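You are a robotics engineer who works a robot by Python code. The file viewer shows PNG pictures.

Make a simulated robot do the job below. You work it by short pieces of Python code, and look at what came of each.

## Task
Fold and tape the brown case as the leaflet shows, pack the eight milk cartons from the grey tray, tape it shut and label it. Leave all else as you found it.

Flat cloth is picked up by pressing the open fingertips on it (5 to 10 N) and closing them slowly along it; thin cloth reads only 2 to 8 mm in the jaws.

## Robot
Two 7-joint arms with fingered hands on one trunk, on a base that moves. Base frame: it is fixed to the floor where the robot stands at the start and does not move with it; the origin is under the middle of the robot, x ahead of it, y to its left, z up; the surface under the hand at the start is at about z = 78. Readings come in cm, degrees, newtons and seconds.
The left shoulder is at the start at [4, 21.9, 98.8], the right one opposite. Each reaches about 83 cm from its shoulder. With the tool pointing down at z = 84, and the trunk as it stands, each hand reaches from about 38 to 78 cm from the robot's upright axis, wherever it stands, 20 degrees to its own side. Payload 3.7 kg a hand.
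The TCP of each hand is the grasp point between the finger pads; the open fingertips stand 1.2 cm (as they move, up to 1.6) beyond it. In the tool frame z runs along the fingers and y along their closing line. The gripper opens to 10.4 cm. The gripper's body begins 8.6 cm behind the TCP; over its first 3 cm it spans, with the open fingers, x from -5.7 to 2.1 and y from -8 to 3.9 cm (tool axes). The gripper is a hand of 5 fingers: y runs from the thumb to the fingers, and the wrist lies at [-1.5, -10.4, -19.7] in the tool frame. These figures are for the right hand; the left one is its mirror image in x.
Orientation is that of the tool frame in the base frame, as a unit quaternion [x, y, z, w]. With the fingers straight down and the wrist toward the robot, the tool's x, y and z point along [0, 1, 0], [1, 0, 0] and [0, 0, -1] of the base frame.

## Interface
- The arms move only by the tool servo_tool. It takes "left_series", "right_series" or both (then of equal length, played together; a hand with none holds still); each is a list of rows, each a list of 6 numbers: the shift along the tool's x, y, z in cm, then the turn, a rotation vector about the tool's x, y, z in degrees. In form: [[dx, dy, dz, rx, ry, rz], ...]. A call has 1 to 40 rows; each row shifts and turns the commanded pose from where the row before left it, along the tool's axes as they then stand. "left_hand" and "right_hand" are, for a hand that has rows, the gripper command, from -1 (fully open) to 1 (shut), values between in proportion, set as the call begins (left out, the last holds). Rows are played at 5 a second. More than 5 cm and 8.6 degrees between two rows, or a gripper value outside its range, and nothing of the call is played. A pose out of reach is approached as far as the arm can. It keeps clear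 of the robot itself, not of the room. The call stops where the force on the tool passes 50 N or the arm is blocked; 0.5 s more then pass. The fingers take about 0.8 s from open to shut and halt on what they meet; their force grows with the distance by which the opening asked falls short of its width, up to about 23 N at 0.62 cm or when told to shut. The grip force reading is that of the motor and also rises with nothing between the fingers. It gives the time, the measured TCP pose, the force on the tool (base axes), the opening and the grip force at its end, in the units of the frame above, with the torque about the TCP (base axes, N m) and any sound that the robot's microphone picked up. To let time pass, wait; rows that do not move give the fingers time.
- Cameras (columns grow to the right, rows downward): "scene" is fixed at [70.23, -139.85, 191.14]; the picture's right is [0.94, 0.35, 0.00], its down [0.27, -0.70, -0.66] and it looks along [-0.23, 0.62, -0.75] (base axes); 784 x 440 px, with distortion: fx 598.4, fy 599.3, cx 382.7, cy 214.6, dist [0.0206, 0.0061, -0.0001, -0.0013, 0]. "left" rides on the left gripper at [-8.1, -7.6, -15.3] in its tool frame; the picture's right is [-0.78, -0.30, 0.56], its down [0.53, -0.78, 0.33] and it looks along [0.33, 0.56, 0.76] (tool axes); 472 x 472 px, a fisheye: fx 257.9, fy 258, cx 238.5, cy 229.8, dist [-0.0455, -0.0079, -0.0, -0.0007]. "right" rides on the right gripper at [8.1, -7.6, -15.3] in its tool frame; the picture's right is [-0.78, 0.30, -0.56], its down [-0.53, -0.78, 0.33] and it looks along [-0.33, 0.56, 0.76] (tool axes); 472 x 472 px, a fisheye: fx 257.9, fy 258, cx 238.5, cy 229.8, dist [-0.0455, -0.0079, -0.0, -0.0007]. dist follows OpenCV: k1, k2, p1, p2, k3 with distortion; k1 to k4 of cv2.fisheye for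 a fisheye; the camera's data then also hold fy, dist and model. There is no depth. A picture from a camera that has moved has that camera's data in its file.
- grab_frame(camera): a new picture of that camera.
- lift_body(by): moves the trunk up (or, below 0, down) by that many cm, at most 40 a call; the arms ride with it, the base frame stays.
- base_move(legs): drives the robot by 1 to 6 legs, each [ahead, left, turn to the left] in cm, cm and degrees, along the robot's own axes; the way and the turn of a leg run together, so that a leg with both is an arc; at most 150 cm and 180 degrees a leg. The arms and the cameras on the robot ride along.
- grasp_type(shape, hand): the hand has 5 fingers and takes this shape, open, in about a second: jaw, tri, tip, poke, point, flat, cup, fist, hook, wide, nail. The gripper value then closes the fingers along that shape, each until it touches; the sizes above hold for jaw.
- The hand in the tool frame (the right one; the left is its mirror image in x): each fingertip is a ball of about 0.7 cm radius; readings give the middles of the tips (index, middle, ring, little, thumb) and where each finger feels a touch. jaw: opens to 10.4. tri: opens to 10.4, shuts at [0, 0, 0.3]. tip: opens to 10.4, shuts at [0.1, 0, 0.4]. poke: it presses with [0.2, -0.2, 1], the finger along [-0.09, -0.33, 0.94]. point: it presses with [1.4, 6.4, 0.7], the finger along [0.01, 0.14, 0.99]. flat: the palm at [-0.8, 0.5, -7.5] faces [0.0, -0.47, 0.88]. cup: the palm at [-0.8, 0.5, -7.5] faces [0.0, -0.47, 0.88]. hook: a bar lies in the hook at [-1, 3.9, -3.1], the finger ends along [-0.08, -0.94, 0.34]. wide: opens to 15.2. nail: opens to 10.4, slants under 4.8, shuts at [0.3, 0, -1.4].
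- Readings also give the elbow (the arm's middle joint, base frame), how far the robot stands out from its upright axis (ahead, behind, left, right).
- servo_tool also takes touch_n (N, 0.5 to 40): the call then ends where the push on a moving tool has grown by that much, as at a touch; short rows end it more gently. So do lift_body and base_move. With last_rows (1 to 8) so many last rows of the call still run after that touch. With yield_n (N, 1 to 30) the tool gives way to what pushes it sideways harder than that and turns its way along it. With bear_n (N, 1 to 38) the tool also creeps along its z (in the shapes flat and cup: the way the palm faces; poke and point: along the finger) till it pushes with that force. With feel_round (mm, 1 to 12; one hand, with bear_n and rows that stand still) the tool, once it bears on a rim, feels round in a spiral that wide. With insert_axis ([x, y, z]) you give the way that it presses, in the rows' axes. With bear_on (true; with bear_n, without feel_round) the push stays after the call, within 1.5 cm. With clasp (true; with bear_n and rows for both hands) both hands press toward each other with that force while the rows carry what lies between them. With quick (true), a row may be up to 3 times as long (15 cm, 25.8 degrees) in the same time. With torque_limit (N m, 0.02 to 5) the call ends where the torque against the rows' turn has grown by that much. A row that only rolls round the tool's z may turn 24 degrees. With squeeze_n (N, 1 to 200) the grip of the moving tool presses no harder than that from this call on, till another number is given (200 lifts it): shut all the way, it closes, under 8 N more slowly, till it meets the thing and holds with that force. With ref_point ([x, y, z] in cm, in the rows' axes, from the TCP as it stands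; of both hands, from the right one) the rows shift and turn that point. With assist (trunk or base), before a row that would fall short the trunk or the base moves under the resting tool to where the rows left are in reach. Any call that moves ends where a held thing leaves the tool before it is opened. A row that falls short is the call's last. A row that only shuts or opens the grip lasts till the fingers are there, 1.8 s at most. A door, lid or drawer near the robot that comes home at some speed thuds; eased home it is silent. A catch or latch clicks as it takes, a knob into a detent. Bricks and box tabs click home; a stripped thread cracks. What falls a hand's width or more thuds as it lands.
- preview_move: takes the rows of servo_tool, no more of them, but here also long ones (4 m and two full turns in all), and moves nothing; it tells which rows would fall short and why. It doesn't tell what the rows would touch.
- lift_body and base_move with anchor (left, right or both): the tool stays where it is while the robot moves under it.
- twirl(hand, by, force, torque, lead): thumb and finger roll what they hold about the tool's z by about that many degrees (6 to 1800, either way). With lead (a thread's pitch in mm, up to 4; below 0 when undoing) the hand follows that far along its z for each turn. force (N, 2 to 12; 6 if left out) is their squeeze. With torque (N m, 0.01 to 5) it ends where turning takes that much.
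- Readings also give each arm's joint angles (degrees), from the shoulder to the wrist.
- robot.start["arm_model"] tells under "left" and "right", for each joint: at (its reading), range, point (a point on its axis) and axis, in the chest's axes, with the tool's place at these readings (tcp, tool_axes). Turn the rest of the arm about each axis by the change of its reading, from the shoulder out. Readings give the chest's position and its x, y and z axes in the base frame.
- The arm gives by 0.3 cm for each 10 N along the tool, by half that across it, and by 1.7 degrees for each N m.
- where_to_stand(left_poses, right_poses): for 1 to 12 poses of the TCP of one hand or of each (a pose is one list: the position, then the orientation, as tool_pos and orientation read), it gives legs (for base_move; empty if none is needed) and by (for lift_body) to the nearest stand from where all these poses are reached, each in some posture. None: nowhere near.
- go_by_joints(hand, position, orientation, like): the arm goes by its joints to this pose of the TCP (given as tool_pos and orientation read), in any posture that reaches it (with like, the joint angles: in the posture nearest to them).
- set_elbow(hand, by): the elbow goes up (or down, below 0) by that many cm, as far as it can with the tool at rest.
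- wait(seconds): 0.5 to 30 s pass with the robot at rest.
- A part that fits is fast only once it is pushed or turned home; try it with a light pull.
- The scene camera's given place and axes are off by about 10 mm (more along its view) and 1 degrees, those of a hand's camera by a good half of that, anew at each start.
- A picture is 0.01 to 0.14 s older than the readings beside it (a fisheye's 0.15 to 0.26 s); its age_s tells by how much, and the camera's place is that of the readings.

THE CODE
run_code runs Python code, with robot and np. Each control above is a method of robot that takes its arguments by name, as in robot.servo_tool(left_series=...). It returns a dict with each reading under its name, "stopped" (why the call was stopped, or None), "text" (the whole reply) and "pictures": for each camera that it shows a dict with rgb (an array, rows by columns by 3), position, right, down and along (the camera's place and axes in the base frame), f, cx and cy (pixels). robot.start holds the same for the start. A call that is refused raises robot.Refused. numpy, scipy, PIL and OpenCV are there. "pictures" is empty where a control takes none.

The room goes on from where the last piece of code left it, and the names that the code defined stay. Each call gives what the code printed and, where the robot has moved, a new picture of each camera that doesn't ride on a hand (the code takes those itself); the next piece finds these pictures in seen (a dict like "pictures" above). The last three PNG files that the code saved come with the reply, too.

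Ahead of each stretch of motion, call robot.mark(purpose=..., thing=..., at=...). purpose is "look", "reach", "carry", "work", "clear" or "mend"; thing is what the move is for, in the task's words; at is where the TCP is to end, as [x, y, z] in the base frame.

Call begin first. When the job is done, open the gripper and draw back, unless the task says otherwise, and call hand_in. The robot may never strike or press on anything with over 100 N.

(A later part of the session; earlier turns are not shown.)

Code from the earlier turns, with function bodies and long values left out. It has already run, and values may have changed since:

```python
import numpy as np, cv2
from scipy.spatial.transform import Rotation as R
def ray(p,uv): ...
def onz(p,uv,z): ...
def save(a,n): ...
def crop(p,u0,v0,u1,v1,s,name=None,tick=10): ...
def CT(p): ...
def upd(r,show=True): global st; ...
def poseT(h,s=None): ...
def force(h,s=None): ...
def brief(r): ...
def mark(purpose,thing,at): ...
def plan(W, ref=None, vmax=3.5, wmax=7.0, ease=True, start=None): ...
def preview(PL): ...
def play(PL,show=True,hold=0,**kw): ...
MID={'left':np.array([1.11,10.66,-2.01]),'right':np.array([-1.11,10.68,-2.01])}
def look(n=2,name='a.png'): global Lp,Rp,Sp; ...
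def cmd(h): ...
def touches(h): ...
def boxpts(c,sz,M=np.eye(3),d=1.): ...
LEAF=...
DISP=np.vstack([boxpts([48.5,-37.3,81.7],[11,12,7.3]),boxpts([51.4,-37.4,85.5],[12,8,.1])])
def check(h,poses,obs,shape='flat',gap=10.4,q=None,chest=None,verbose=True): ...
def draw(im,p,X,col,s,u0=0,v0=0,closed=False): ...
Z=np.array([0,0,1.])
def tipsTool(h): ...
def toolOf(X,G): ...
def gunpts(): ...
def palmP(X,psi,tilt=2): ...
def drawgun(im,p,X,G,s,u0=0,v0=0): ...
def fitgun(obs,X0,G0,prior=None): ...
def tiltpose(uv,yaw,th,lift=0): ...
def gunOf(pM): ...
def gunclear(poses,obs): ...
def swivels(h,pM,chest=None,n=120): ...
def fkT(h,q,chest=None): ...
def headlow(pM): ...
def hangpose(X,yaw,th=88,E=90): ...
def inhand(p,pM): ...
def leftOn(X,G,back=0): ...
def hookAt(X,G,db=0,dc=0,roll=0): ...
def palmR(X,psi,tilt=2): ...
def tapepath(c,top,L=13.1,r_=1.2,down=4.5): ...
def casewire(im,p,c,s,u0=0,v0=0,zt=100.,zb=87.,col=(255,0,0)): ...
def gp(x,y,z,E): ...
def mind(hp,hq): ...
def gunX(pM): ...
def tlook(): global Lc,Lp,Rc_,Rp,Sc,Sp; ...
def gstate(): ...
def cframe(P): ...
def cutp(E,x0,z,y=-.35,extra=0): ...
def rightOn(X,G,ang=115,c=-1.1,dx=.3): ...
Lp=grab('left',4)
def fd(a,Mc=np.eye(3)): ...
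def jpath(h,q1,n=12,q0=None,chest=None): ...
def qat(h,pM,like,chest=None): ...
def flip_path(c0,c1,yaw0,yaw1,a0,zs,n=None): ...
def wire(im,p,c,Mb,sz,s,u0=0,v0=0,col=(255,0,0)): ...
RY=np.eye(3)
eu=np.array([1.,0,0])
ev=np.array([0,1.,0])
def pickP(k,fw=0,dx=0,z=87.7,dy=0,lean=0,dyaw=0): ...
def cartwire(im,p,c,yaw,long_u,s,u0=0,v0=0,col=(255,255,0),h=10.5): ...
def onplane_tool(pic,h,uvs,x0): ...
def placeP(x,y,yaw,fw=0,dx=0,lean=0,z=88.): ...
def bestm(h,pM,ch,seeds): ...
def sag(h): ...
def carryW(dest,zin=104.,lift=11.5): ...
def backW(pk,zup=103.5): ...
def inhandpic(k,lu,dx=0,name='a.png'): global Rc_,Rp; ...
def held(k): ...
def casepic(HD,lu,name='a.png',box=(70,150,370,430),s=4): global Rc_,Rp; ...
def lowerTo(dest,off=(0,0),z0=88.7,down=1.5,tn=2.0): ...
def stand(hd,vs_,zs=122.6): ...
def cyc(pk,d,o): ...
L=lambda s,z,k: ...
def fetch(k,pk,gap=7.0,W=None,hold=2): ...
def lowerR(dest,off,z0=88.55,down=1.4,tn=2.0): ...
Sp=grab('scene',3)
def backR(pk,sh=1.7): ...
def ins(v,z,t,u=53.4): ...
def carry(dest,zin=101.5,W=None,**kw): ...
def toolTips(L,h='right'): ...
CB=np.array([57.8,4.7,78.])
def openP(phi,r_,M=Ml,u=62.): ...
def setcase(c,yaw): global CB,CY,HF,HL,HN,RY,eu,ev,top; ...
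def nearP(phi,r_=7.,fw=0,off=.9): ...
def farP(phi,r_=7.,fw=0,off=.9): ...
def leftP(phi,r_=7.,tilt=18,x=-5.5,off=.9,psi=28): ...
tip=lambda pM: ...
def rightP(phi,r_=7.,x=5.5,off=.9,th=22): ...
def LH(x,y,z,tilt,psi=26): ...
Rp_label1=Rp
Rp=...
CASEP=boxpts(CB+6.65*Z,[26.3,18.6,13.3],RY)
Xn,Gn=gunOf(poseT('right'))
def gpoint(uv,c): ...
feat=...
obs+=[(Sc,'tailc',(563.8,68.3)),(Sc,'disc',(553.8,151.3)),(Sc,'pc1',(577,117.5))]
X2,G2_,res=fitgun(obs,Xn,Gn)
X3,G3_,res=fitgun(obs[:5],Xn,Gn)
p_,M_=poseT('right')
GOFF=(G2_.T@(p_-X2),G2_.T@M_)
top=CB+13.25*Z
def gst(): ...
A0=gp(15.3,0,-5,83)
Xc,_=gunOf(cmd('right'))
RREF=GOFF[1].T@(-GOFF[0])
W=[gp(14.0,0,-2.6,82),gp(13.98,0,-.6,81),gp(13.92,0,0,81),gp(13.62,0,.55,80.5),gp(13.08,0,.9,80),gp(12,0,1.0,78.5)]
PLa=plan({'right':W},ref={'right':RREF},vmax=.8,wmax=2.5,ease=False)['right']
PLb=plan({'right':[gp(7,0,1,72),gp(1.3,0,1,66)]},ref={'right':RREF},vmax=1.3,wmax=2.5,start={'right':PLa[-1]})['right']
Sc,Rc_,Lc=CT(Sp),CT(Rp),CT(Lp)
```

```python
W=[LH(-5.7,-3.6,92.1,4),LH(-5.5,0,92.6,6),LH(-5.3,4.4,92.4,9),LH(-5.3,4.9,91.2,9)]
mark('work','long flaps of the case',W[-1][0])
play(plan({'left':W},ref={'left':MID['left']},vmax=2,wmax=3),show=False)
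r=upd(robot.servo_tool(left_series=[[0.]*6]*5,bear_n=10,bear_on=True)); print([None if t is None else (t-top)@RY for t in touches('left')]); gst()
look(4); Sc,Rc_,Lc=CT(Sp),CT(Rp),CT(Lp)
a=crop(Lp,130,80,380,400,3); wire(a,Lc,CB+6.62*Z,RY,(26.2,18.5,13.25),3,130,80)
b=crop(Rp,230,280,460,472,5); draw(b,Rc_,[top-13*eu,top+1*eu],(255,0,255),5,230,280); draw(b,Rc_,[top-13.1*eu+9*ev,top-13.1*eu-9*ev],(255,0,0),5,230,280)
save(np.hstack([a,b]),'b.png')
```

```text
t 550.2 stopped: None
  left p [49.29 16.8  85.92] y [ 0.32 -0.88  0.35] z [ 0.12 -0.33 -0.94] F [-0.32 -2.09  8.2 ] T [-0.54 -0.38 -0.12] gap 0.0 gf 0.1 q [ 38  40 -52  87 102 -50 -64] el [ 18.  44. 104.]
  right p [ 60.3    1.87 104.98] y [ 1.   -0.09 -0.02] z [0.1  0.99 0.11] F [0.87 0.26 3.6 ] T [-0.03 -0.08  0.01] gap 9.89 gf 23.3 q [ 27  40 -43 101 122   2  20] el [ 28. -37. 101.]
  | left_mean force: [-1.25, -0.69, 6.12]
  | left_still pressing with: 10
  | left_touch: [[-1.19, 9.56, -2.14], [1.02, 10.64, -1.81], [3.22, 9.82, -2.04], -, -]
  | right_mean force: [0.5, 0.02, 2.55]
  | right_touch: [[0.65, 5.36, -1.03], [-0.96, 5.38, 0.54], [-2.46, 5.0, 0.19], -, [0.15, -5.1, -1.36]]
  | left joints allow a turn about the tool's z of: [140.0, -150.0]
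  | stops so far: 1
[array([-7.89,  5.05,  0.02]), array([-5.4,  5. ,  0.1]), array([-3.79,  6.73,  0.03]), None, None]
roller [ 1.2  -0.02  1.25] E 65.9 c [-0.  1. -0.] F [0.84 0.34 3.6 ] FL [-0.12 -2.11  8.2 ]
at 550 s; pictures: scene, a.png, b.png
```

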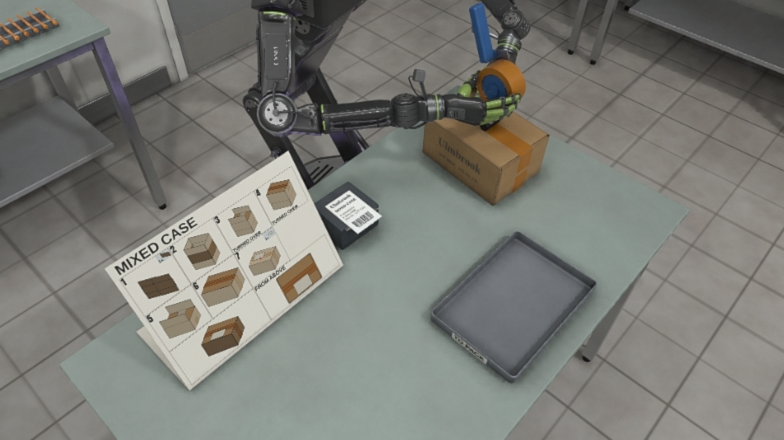

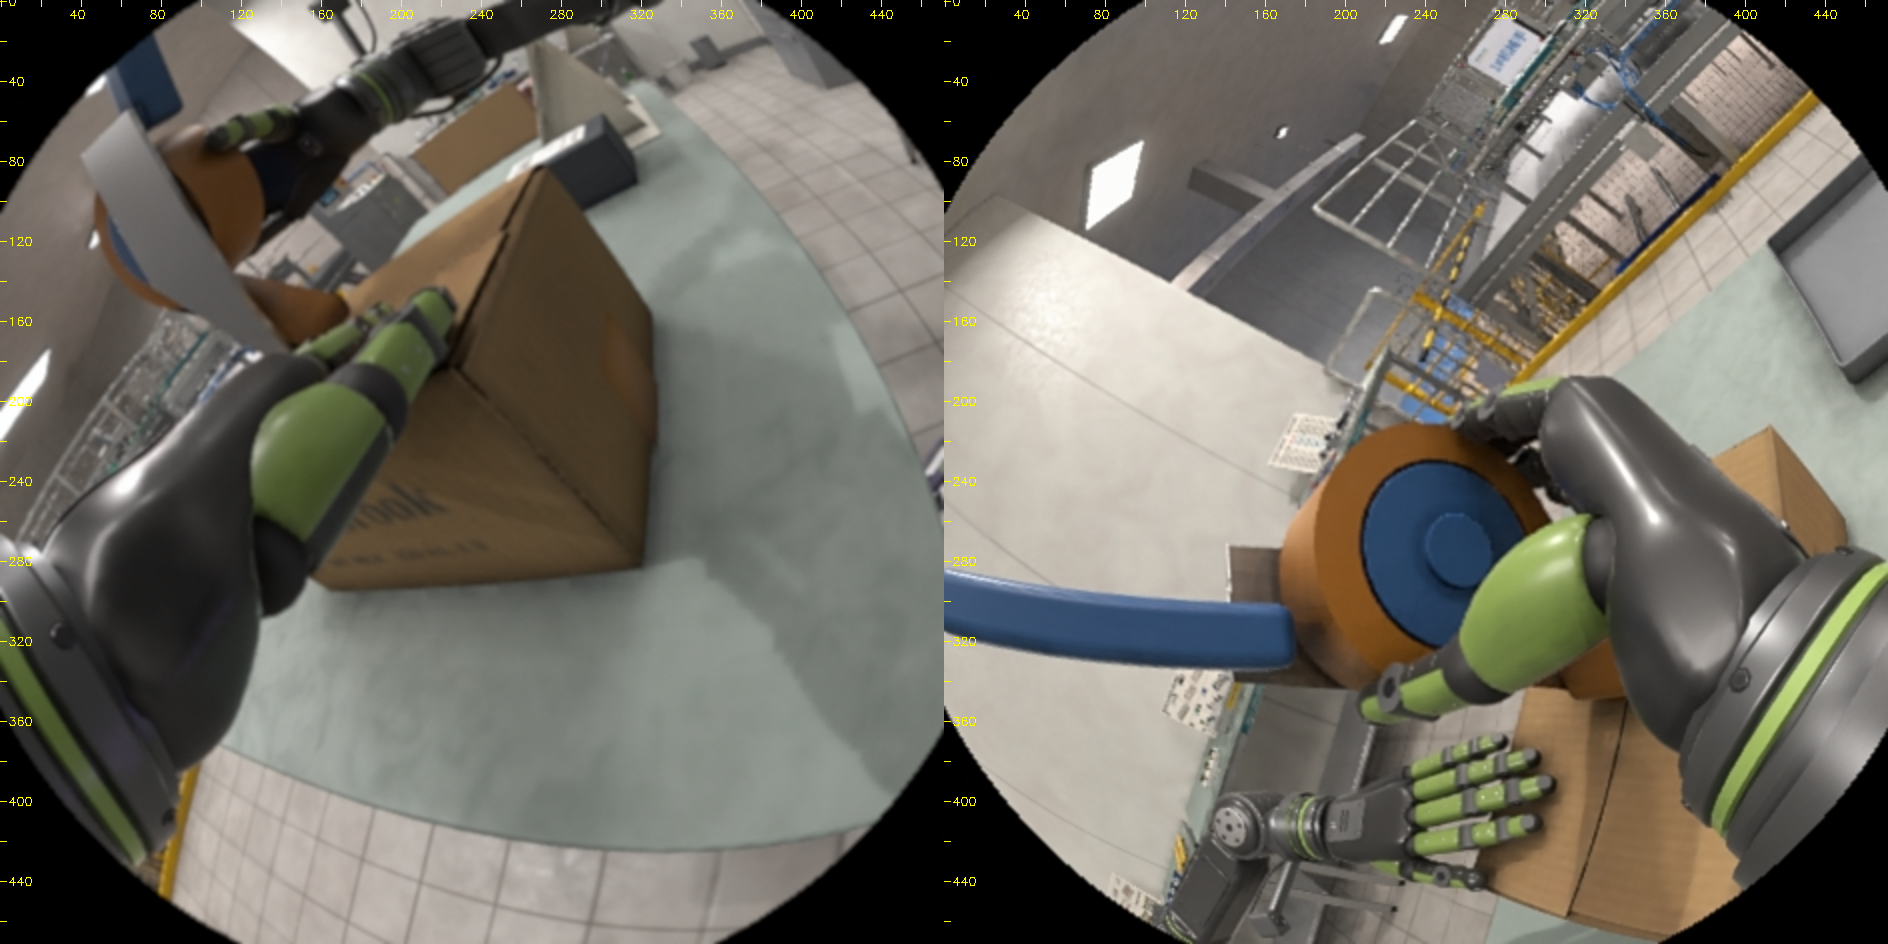

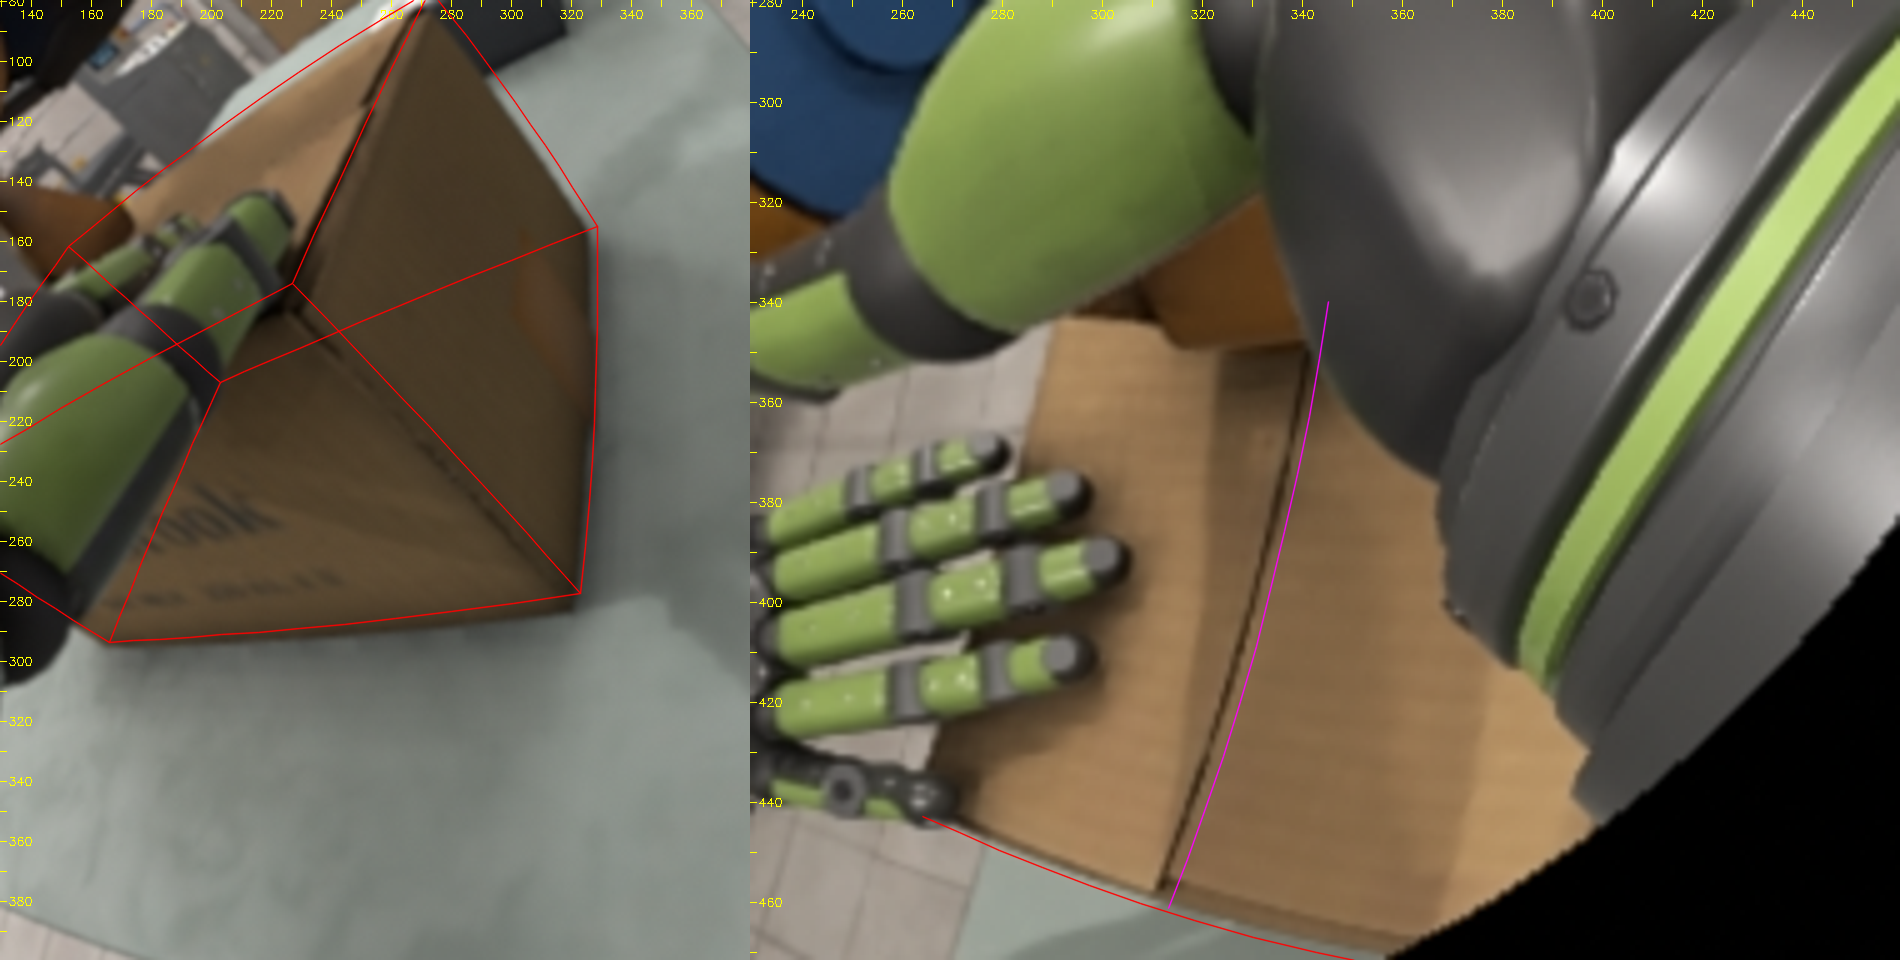

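```python
print((onz(Rc_,[(311,458.5),(340,467),(280,446.5),(341,350),(330,400),(312,457)],91.15)-top)@RY, (onz(Lc,[(321,283),(326,157)],78)-top)@RY)
xe=-12.85; yy=.25
W=[gp(-5,yy,1,55),gp(xe+1.2,yy,1.0,43)]
PLa=plan({'right':W},ref={'right':RREF},vmax=1.3,wmax=2.6)['right']
W2=[gp(xe+.1,yy,.92,42),gp(xe-.45,yy,.5,40.5),gp(xe-.68,yy,-.1,39.5),gp(xe-.7,yy,-1,38.5),gp(xe-.68,yy,-3.5,36),gp(xe-.65,yy,-6.2,34)]
PLb=plan({'right':W2},ref={'right':RREF},vmax=.8,wmax=2.,start={'right':PLa[-1]})['right']
check('right',PLa+PLb,{'leaf':LEAF,'disp':DISP,'case':CASEP},shape='wide',gap=10)
mark('work','tape on the top seam',W2[-1][0])
r=play({'right':PLa+PLb}); gst()
look(4); Sc,Rc_,Lc=CT(Sp),CT(Rp),CT(Lp); save(crop(Sp,370,30,570,220,6),'b.png')
```

```text
[[-12.81   0.51  -0.1 ]
 [-12.87  -3.56  -0.1 ]
 [-12.72   5.91  -0.1 ]
 [ -0.09   0.45  -0.1 ]
 [ -5.7    0.48  -0.1 ]
 [-12.59   0.45  -0.1 ]] [[-12.97   9.83 -13.25]
 [-12.7   -8.97 -13.25]]
right n 30 ik err 0.0 margin 22 q [-22  -1  -5 106 124 -48 -53] el [  2. -21.  93.] {'hand-case': (1.0, 29)}
t 556.7 stopped: None
  left p [49.26 16.68 86.05] y [ 0.33 -0.88  0.36] z [ 0.13 -0.33 -0.93] F [ 1.57 -1.94  8.5 ] T [-0.63 -0.35  0.01] gap 0.0 gf 0.0 q [ 38  40 -52  87 102 -50 -64] el [ 18.  44. 103.]
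  right p [38.61  4.07 96.01] y [ 0.87 -0.08  0.49] z [0.04 0.99 0.09] F [-5.78  0.08 -3.4 ] T [-0.01  0.61 -0.01] gap 9.9 gf 22.9 q [-22   2  -8 107 129 -44 -55] el [  2. -24.  93.]
  | left_still pressing with: 10
  | left_touch: [[-1.23, 9.36, -1.89], [1.16, 10.43, -1.45], [3.24, 9.59, -1.8], -, -]
  | right_touch: [[0.6, 5.38, -0.88], [-1.09, 5.27, 0.48], [-2.4, 4.89, 0.17], -, [0.13, -5.13, -1.23]]
  | right joints allow a turn about the tool's z of: [230.0, -150.0]
  | heard: rip, rip, rip, rip
  | stops so far: 1
roller [-14.09   0.04  -6.38] E 35.1 c [ 0.  1. -0.] F [-5.76 -0.49 -3.4 ] FL [ 1.75 -1.78  8.5 ]
at 557 s; pictures: scene, a.png, b.png
```

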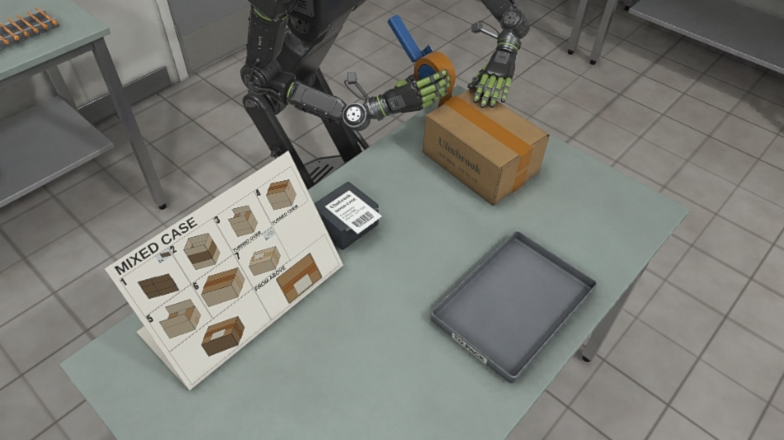

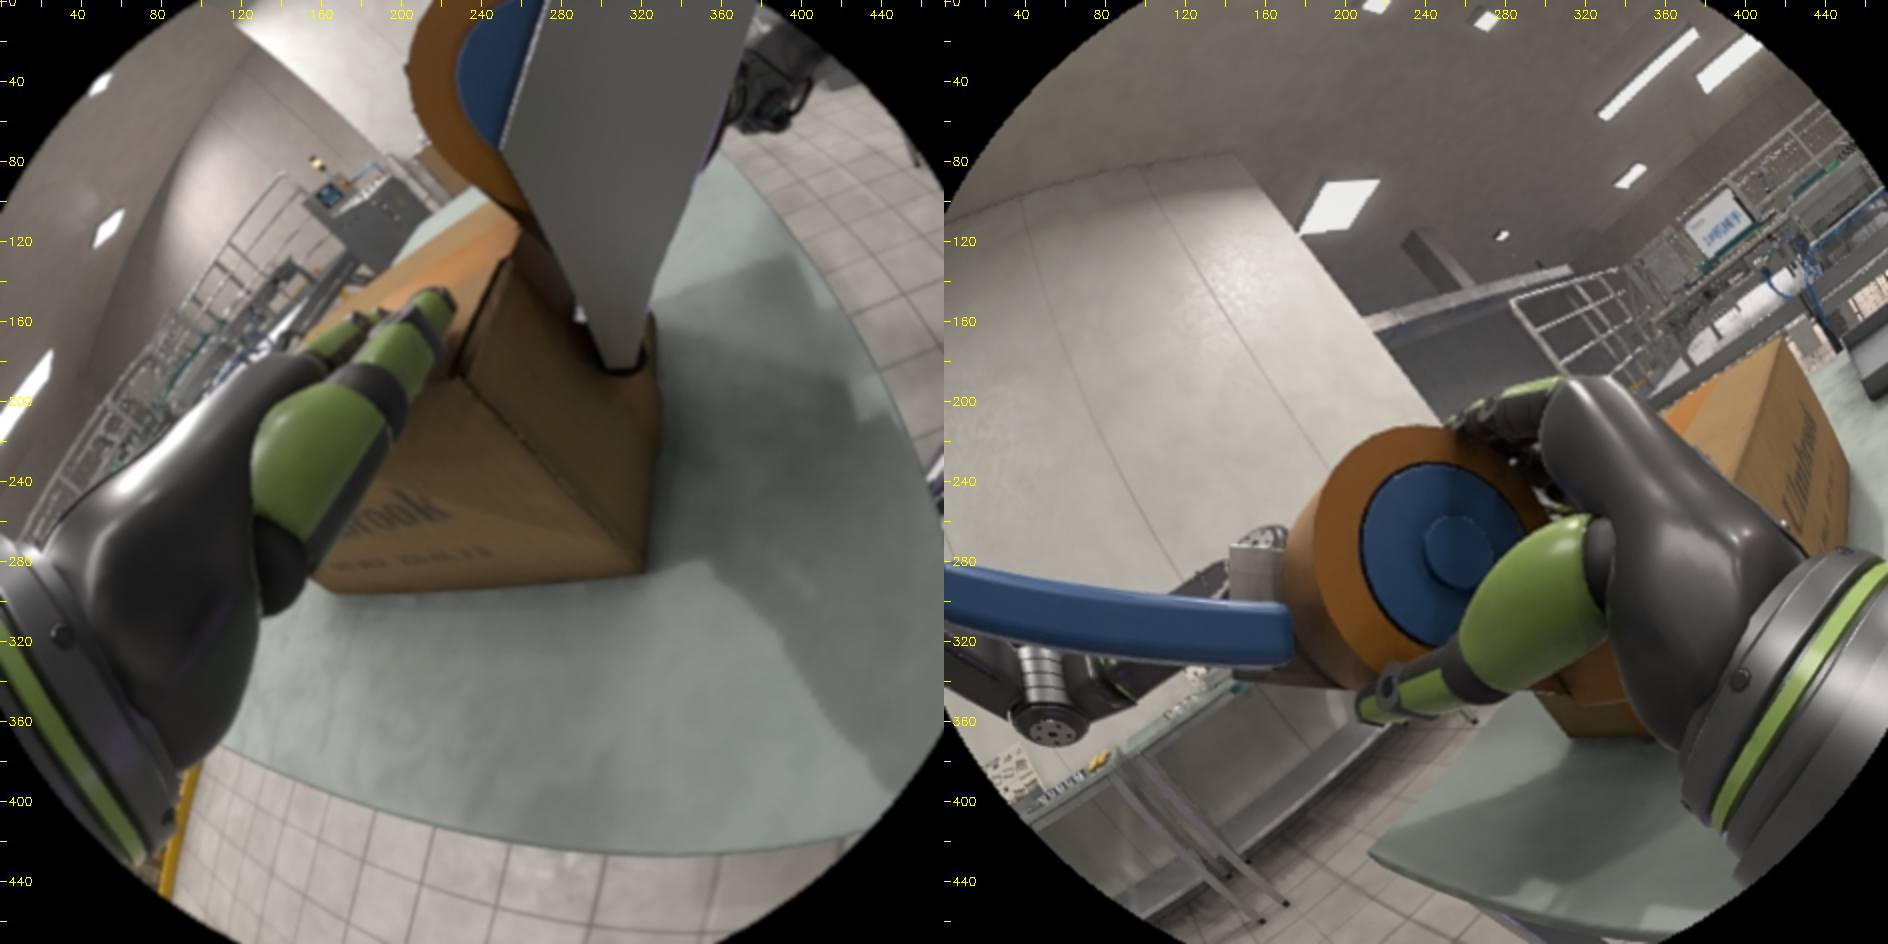

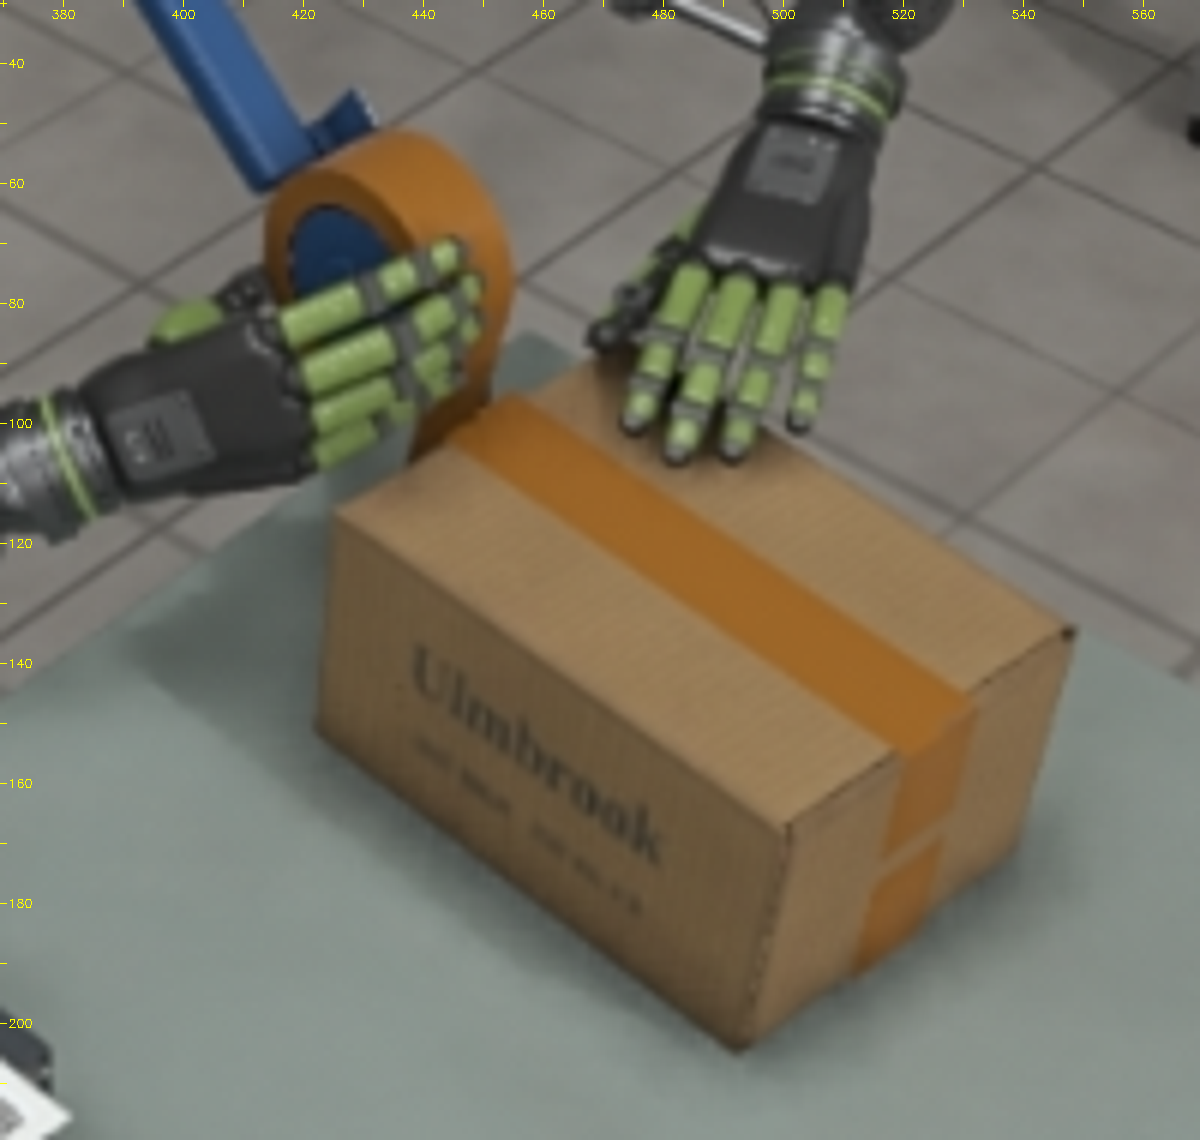

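```python
CASEP=boxpts(CB+.25*eu+.4*ev+6.62*Z,[26.2,18.6,13.25],RY,d=.5)
for E in(44,50,53,56): check('right',[cutp(E,-13.55,-6.2,y=.25)],{'case':CASEP},shape='wide',gap=10)
W=[cutp(E,-13.55,-6.2,y=.25) for E in np.arange(36,56.1,2)]
r=play({'right':W},hold=1); gst()
look(3)
```

```text
right n 1 ik err 0.0 margin 30 q [-20   7 -11 110 127 -34 -43] el [  3. -25.  92.] {'hand-case': (0.5, 0)}
right n 1 ik err 0.0 margin 32 q [-19  10 -13 112 125 -27 -34] el [  4. -27.  93.] {'hand-case': (0.2, 0)}
right n 1 ik err 0.0 margin 31 q [-18  13 -15 113 124 -23 -30] el [  5. -28.  93.] {'hand-case': (0.0, 0)}
right n 1 ik err 0.0 margin 30 q [-17  15 -17 114 123 -19 -25] el [  6. -29.  93.] {'hand-case': (-0.1, 0)}
t 559.3 stopped: None
  left p [49.22 16.7  86.06] y [ 0.33 -0.87  0.36] z [ 0.13 -0.33 -0.93] F [ 1.31 -3.14  9.2 ] T [-0.64 -0.31  0.01] gap 9.63 gf 0.0 q [ 38  40 -52  87 102 -50 -64] el [ 18.  44. 103.]
  right p [42.42  4.08 97.7 ] y [ 0.99 -0.09  0.13] z [0.07 0.99 0.11] F [-9.54  0.78  0.  ] T [-0.01  0.44 -0.11] gap 9.94 gf 23.0 q [-16  18 -20 115 129 -15 -29] el [  7. -31.  93.]
  | left_still pressing with: 10
  | left_touch: [[-1.23, 9.37, -1.84], [1.07, 10.4, -1.45], [3.29, 9.48, -1.92], -, -]
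  | right_touch: [[0.72, 5.31, -0.87], [-1.05, 5.25, 0.46], [-2.45, 4.9, 0.19], -, [-0.05, -5.14, -1.33]]
  | right joints allow a turn about the tool's z of: [200.0, -170.0]
  | heard: snap
  | stops so far: 1
roller [-14.86   0.49  -6.01] E 57.0 c [-0.01  1.    0.  ] F [-9.57 -0.16  0.  ] FL [ 1.61 -2.99  9.2 ]
at 559 s; pictures: scene, a.png
```

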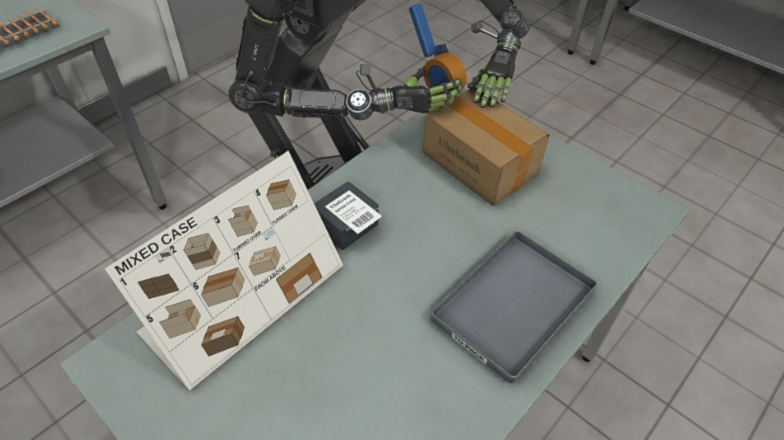

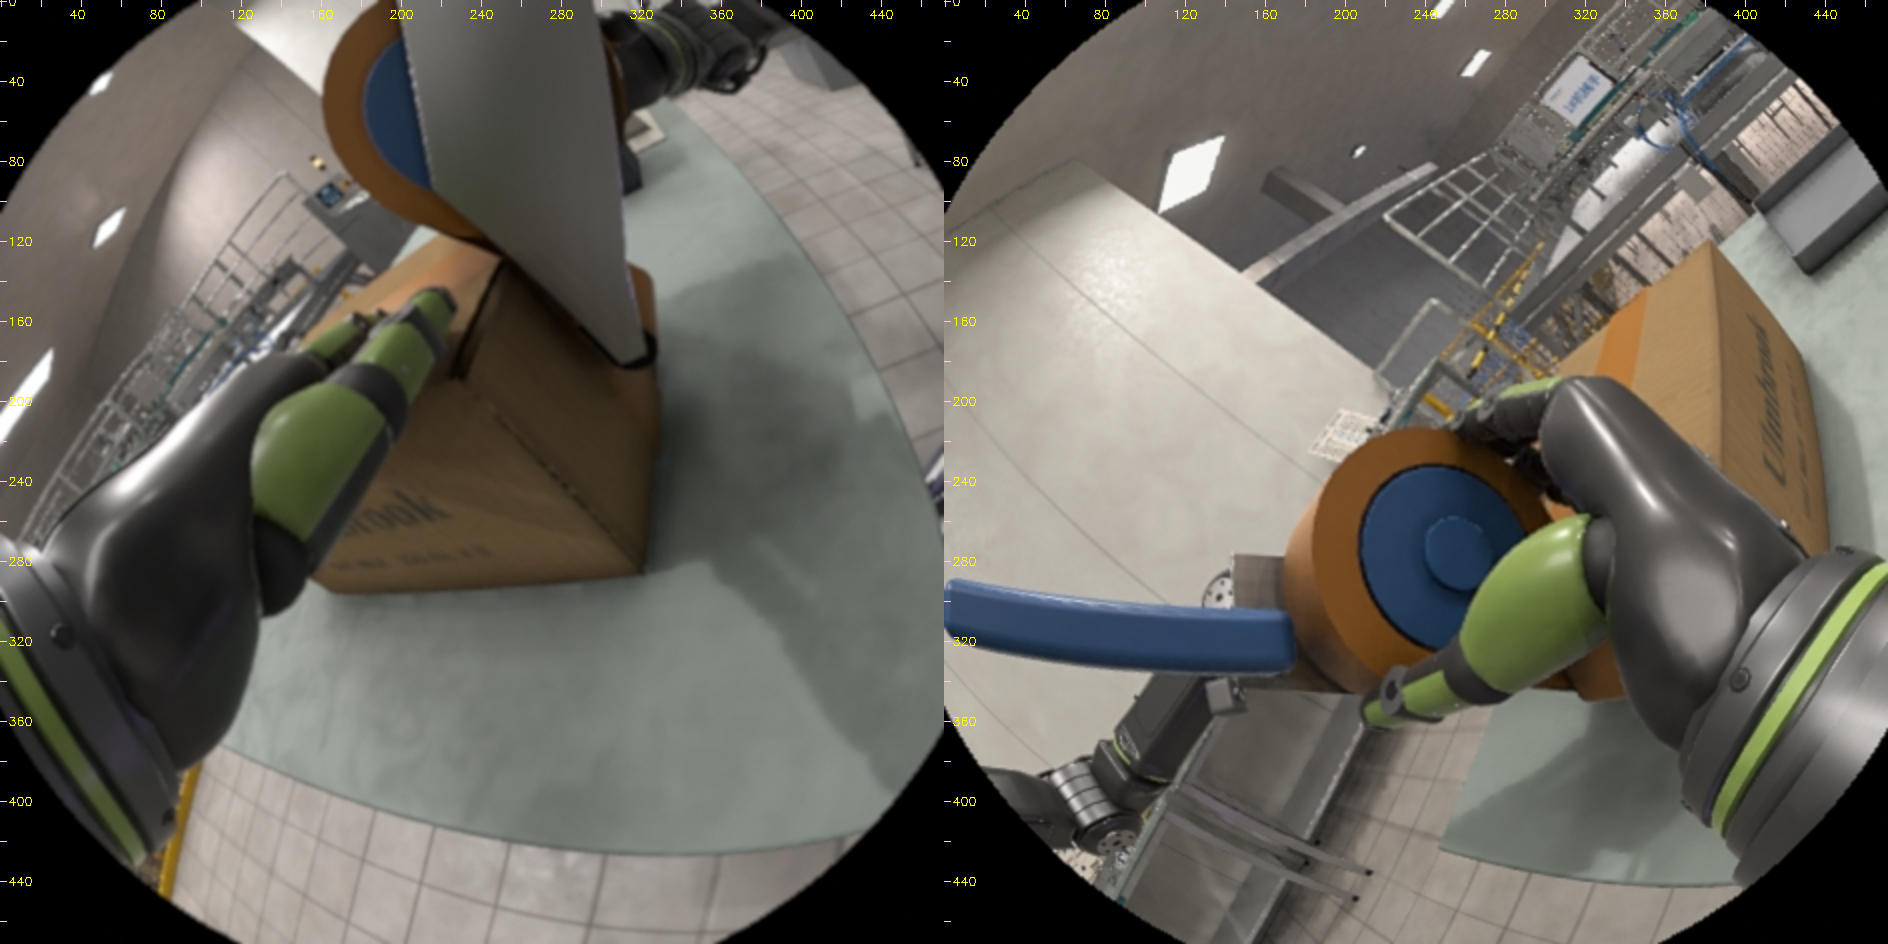

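```python
W=[gp(-15.6,.25,-6.2,55),gp(-17.5,-.3,-5.2,54),gp(-18.5,-2,-1.5,55)]
mark('clear','tape gun',W[-1][0])
r=play(plan({'right':W},ref={'right':RREF},vmax=2.2,wmax=4)); gst()
look(5); Sc,Rc_,Lc=CT(Sp),CT(Rp),CT(Lp)
save(np.hstack([crop(np.clip((Lp['rgb']/255.)**.7*280,0,255).astype(np.uint8),200,70,380,300,4),crop(Rp_label1,120,357,300,472,6)[:920] if False else np.zeros((920,10,3),np.uint8)]),'b.png')
save(crop(Rp_label1,130,355,380,472,7),'c.png')
```

```text
t 561.0 stopped: None
  left p [49.31 16.65 86.07] y [ 0.32 -0.88  0.36] z [ 0.13 -0.34 -0.93] F [ 0.67 -2.65 10.3 ] T [-0.75 -0.43 -0.07] gap 0.02 gf 0.0 q [ 38  40 -52  87 102 -50 -64] el [ 18.  44. 103.]
  right p [ 37.9    2.22 102.25] y [ 0.98 -0.09  0.17] z [0.08 0.99 0.11] F [-0.63 -0.05 -3.4 ] T [-0.03 -0.03  0.01] gap 9.86 gf 22.6 q [-24  24 -20 129 126  -9 -26] el [  4. -35.  95.]
  | left_still pressing with: 10
  | left_touch: [[-1.26, 9.4, -1.94], [1.1, 10.38, -1.52], [3.27, 9.56, -1.85], -, -]
  | right_touch: [[0.68, 5.46, -0.83], [-1.18, 5.39, 0.53], [-2.54, 5.02, 0.22], -, [0.1, -5.11, -1.31]]
  | right joints allow a turn about the tool's z of: [50.0, -190.0]
  | stops so far: 1
roller [-18.72  -1.89  -1.41] E 54.9 c [ 0.  1. -0.] F [-0.62 -0.11 -3.4 ] FL [ 0.93 -2.57 10.3 ]
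at 561 s; pictures: scene, a.png, b.png, c.png
```

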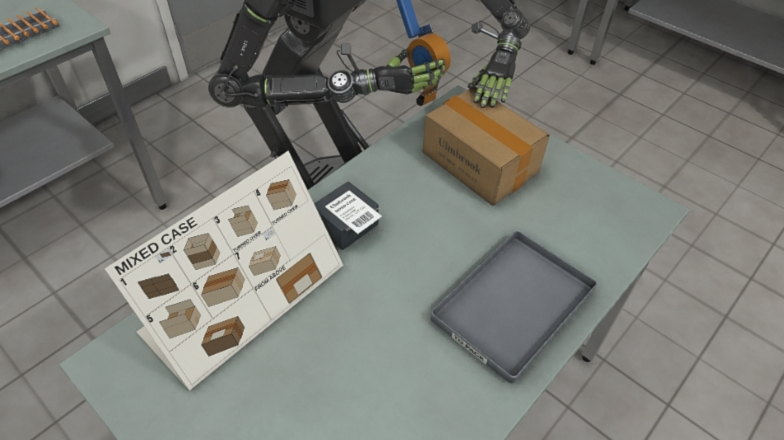

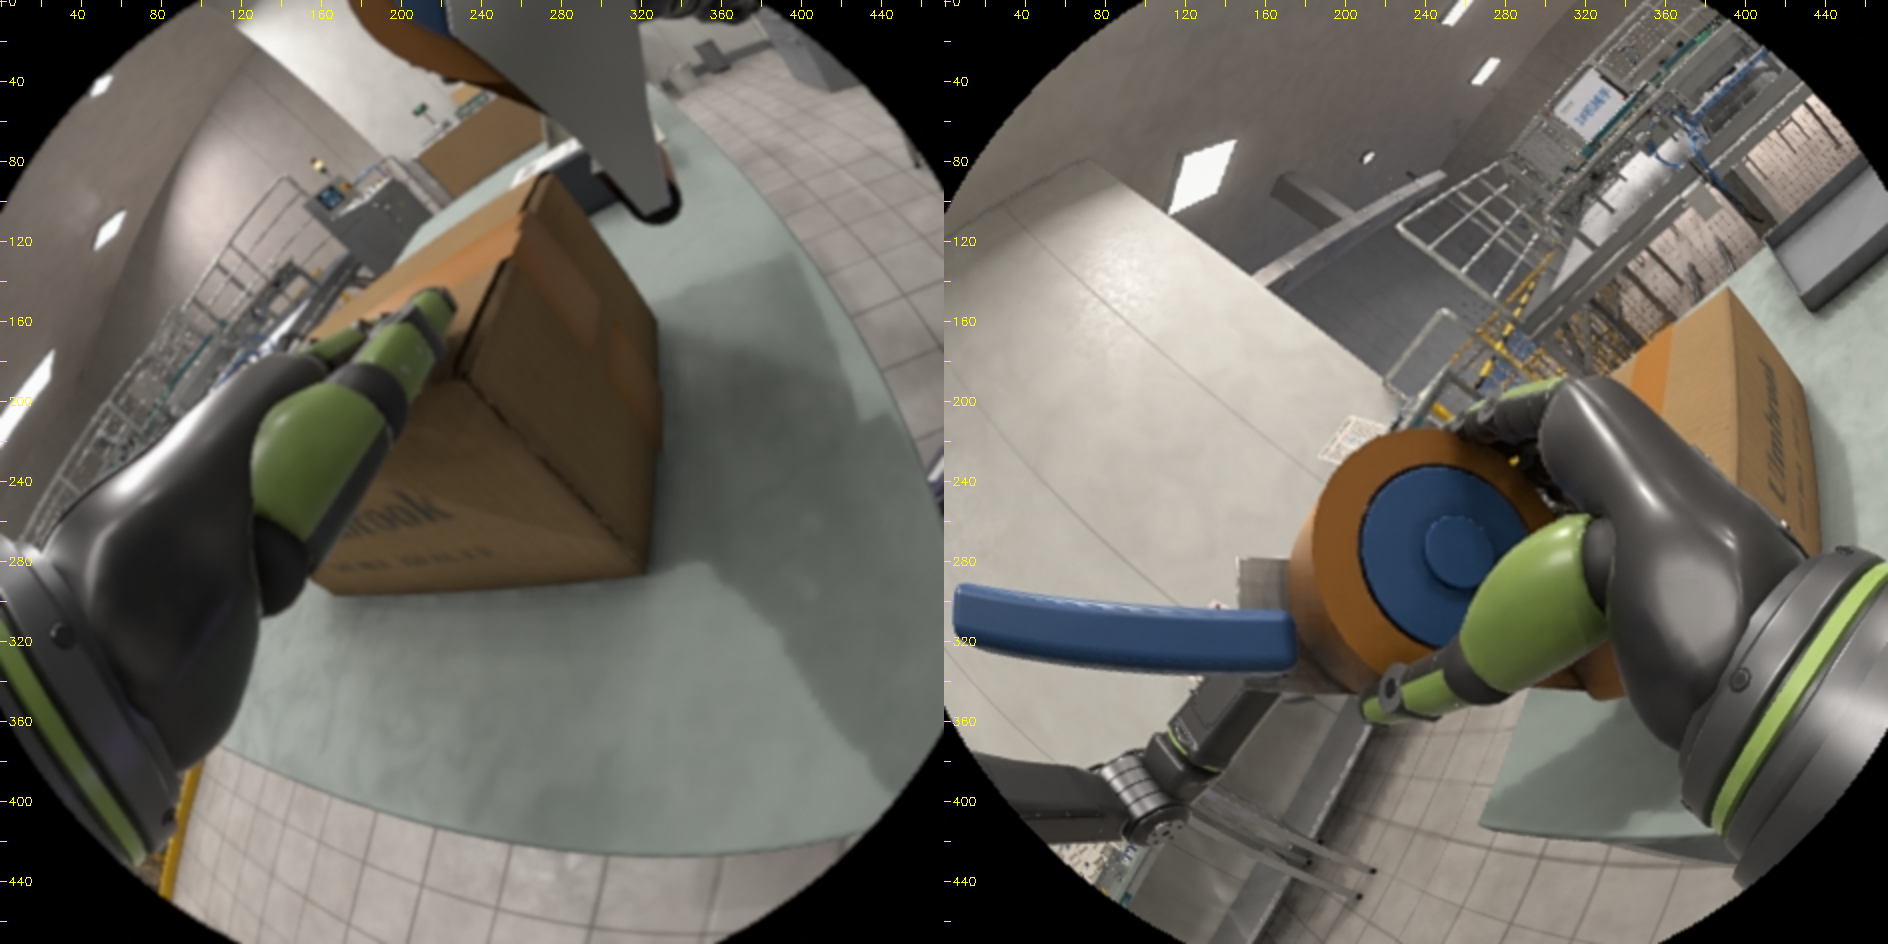

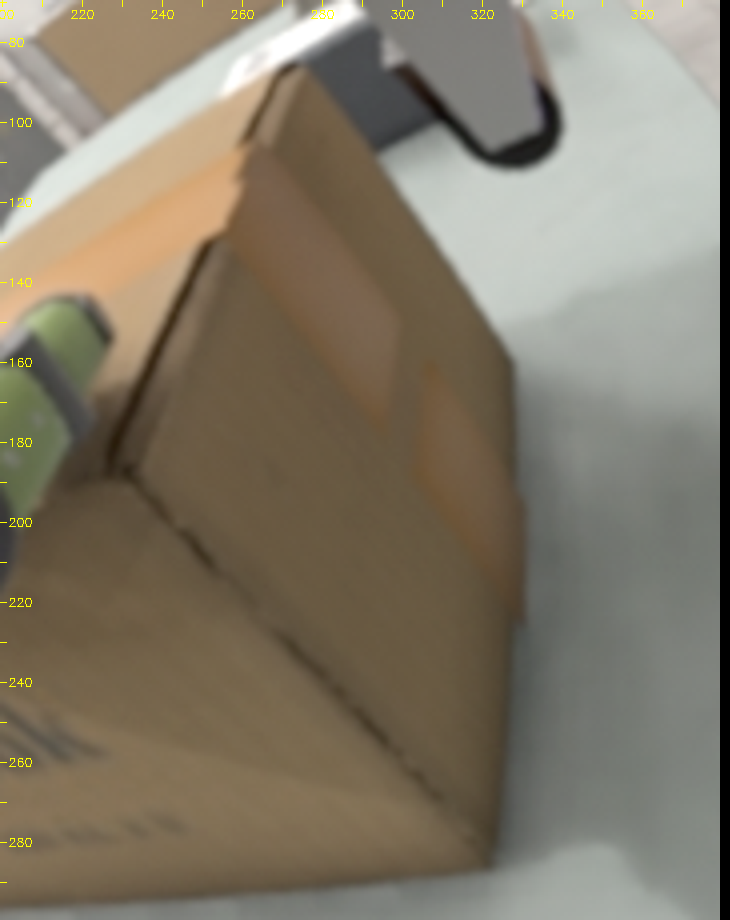

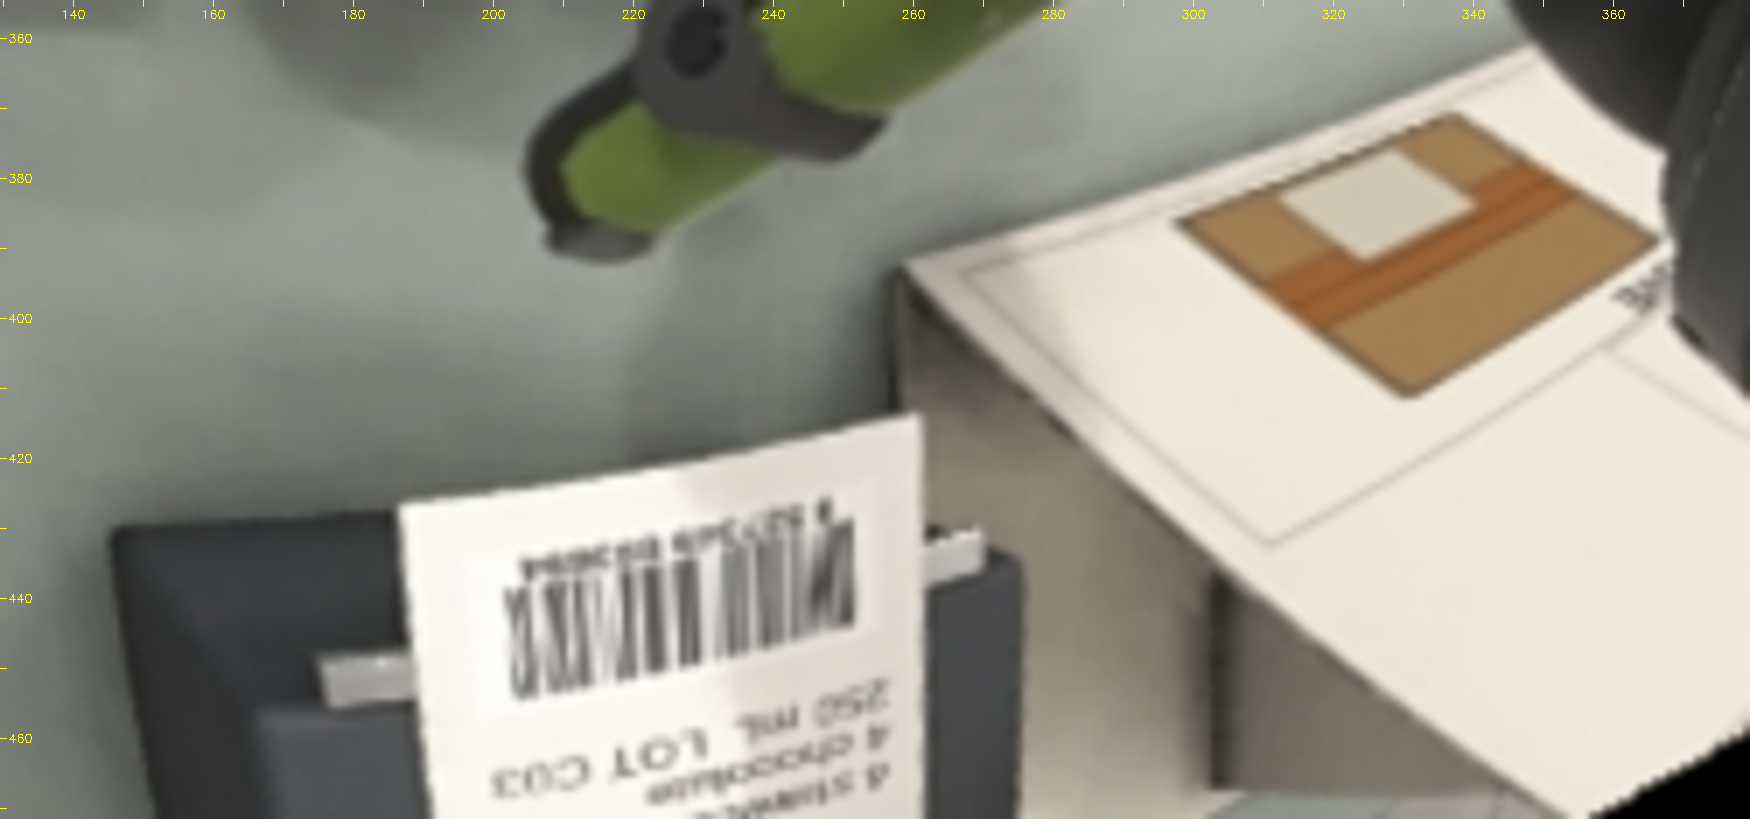

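```python
import inspect
look(1)
print(brief.__doc__)
```

```text
None
at 561 s; pictures: a.png
```

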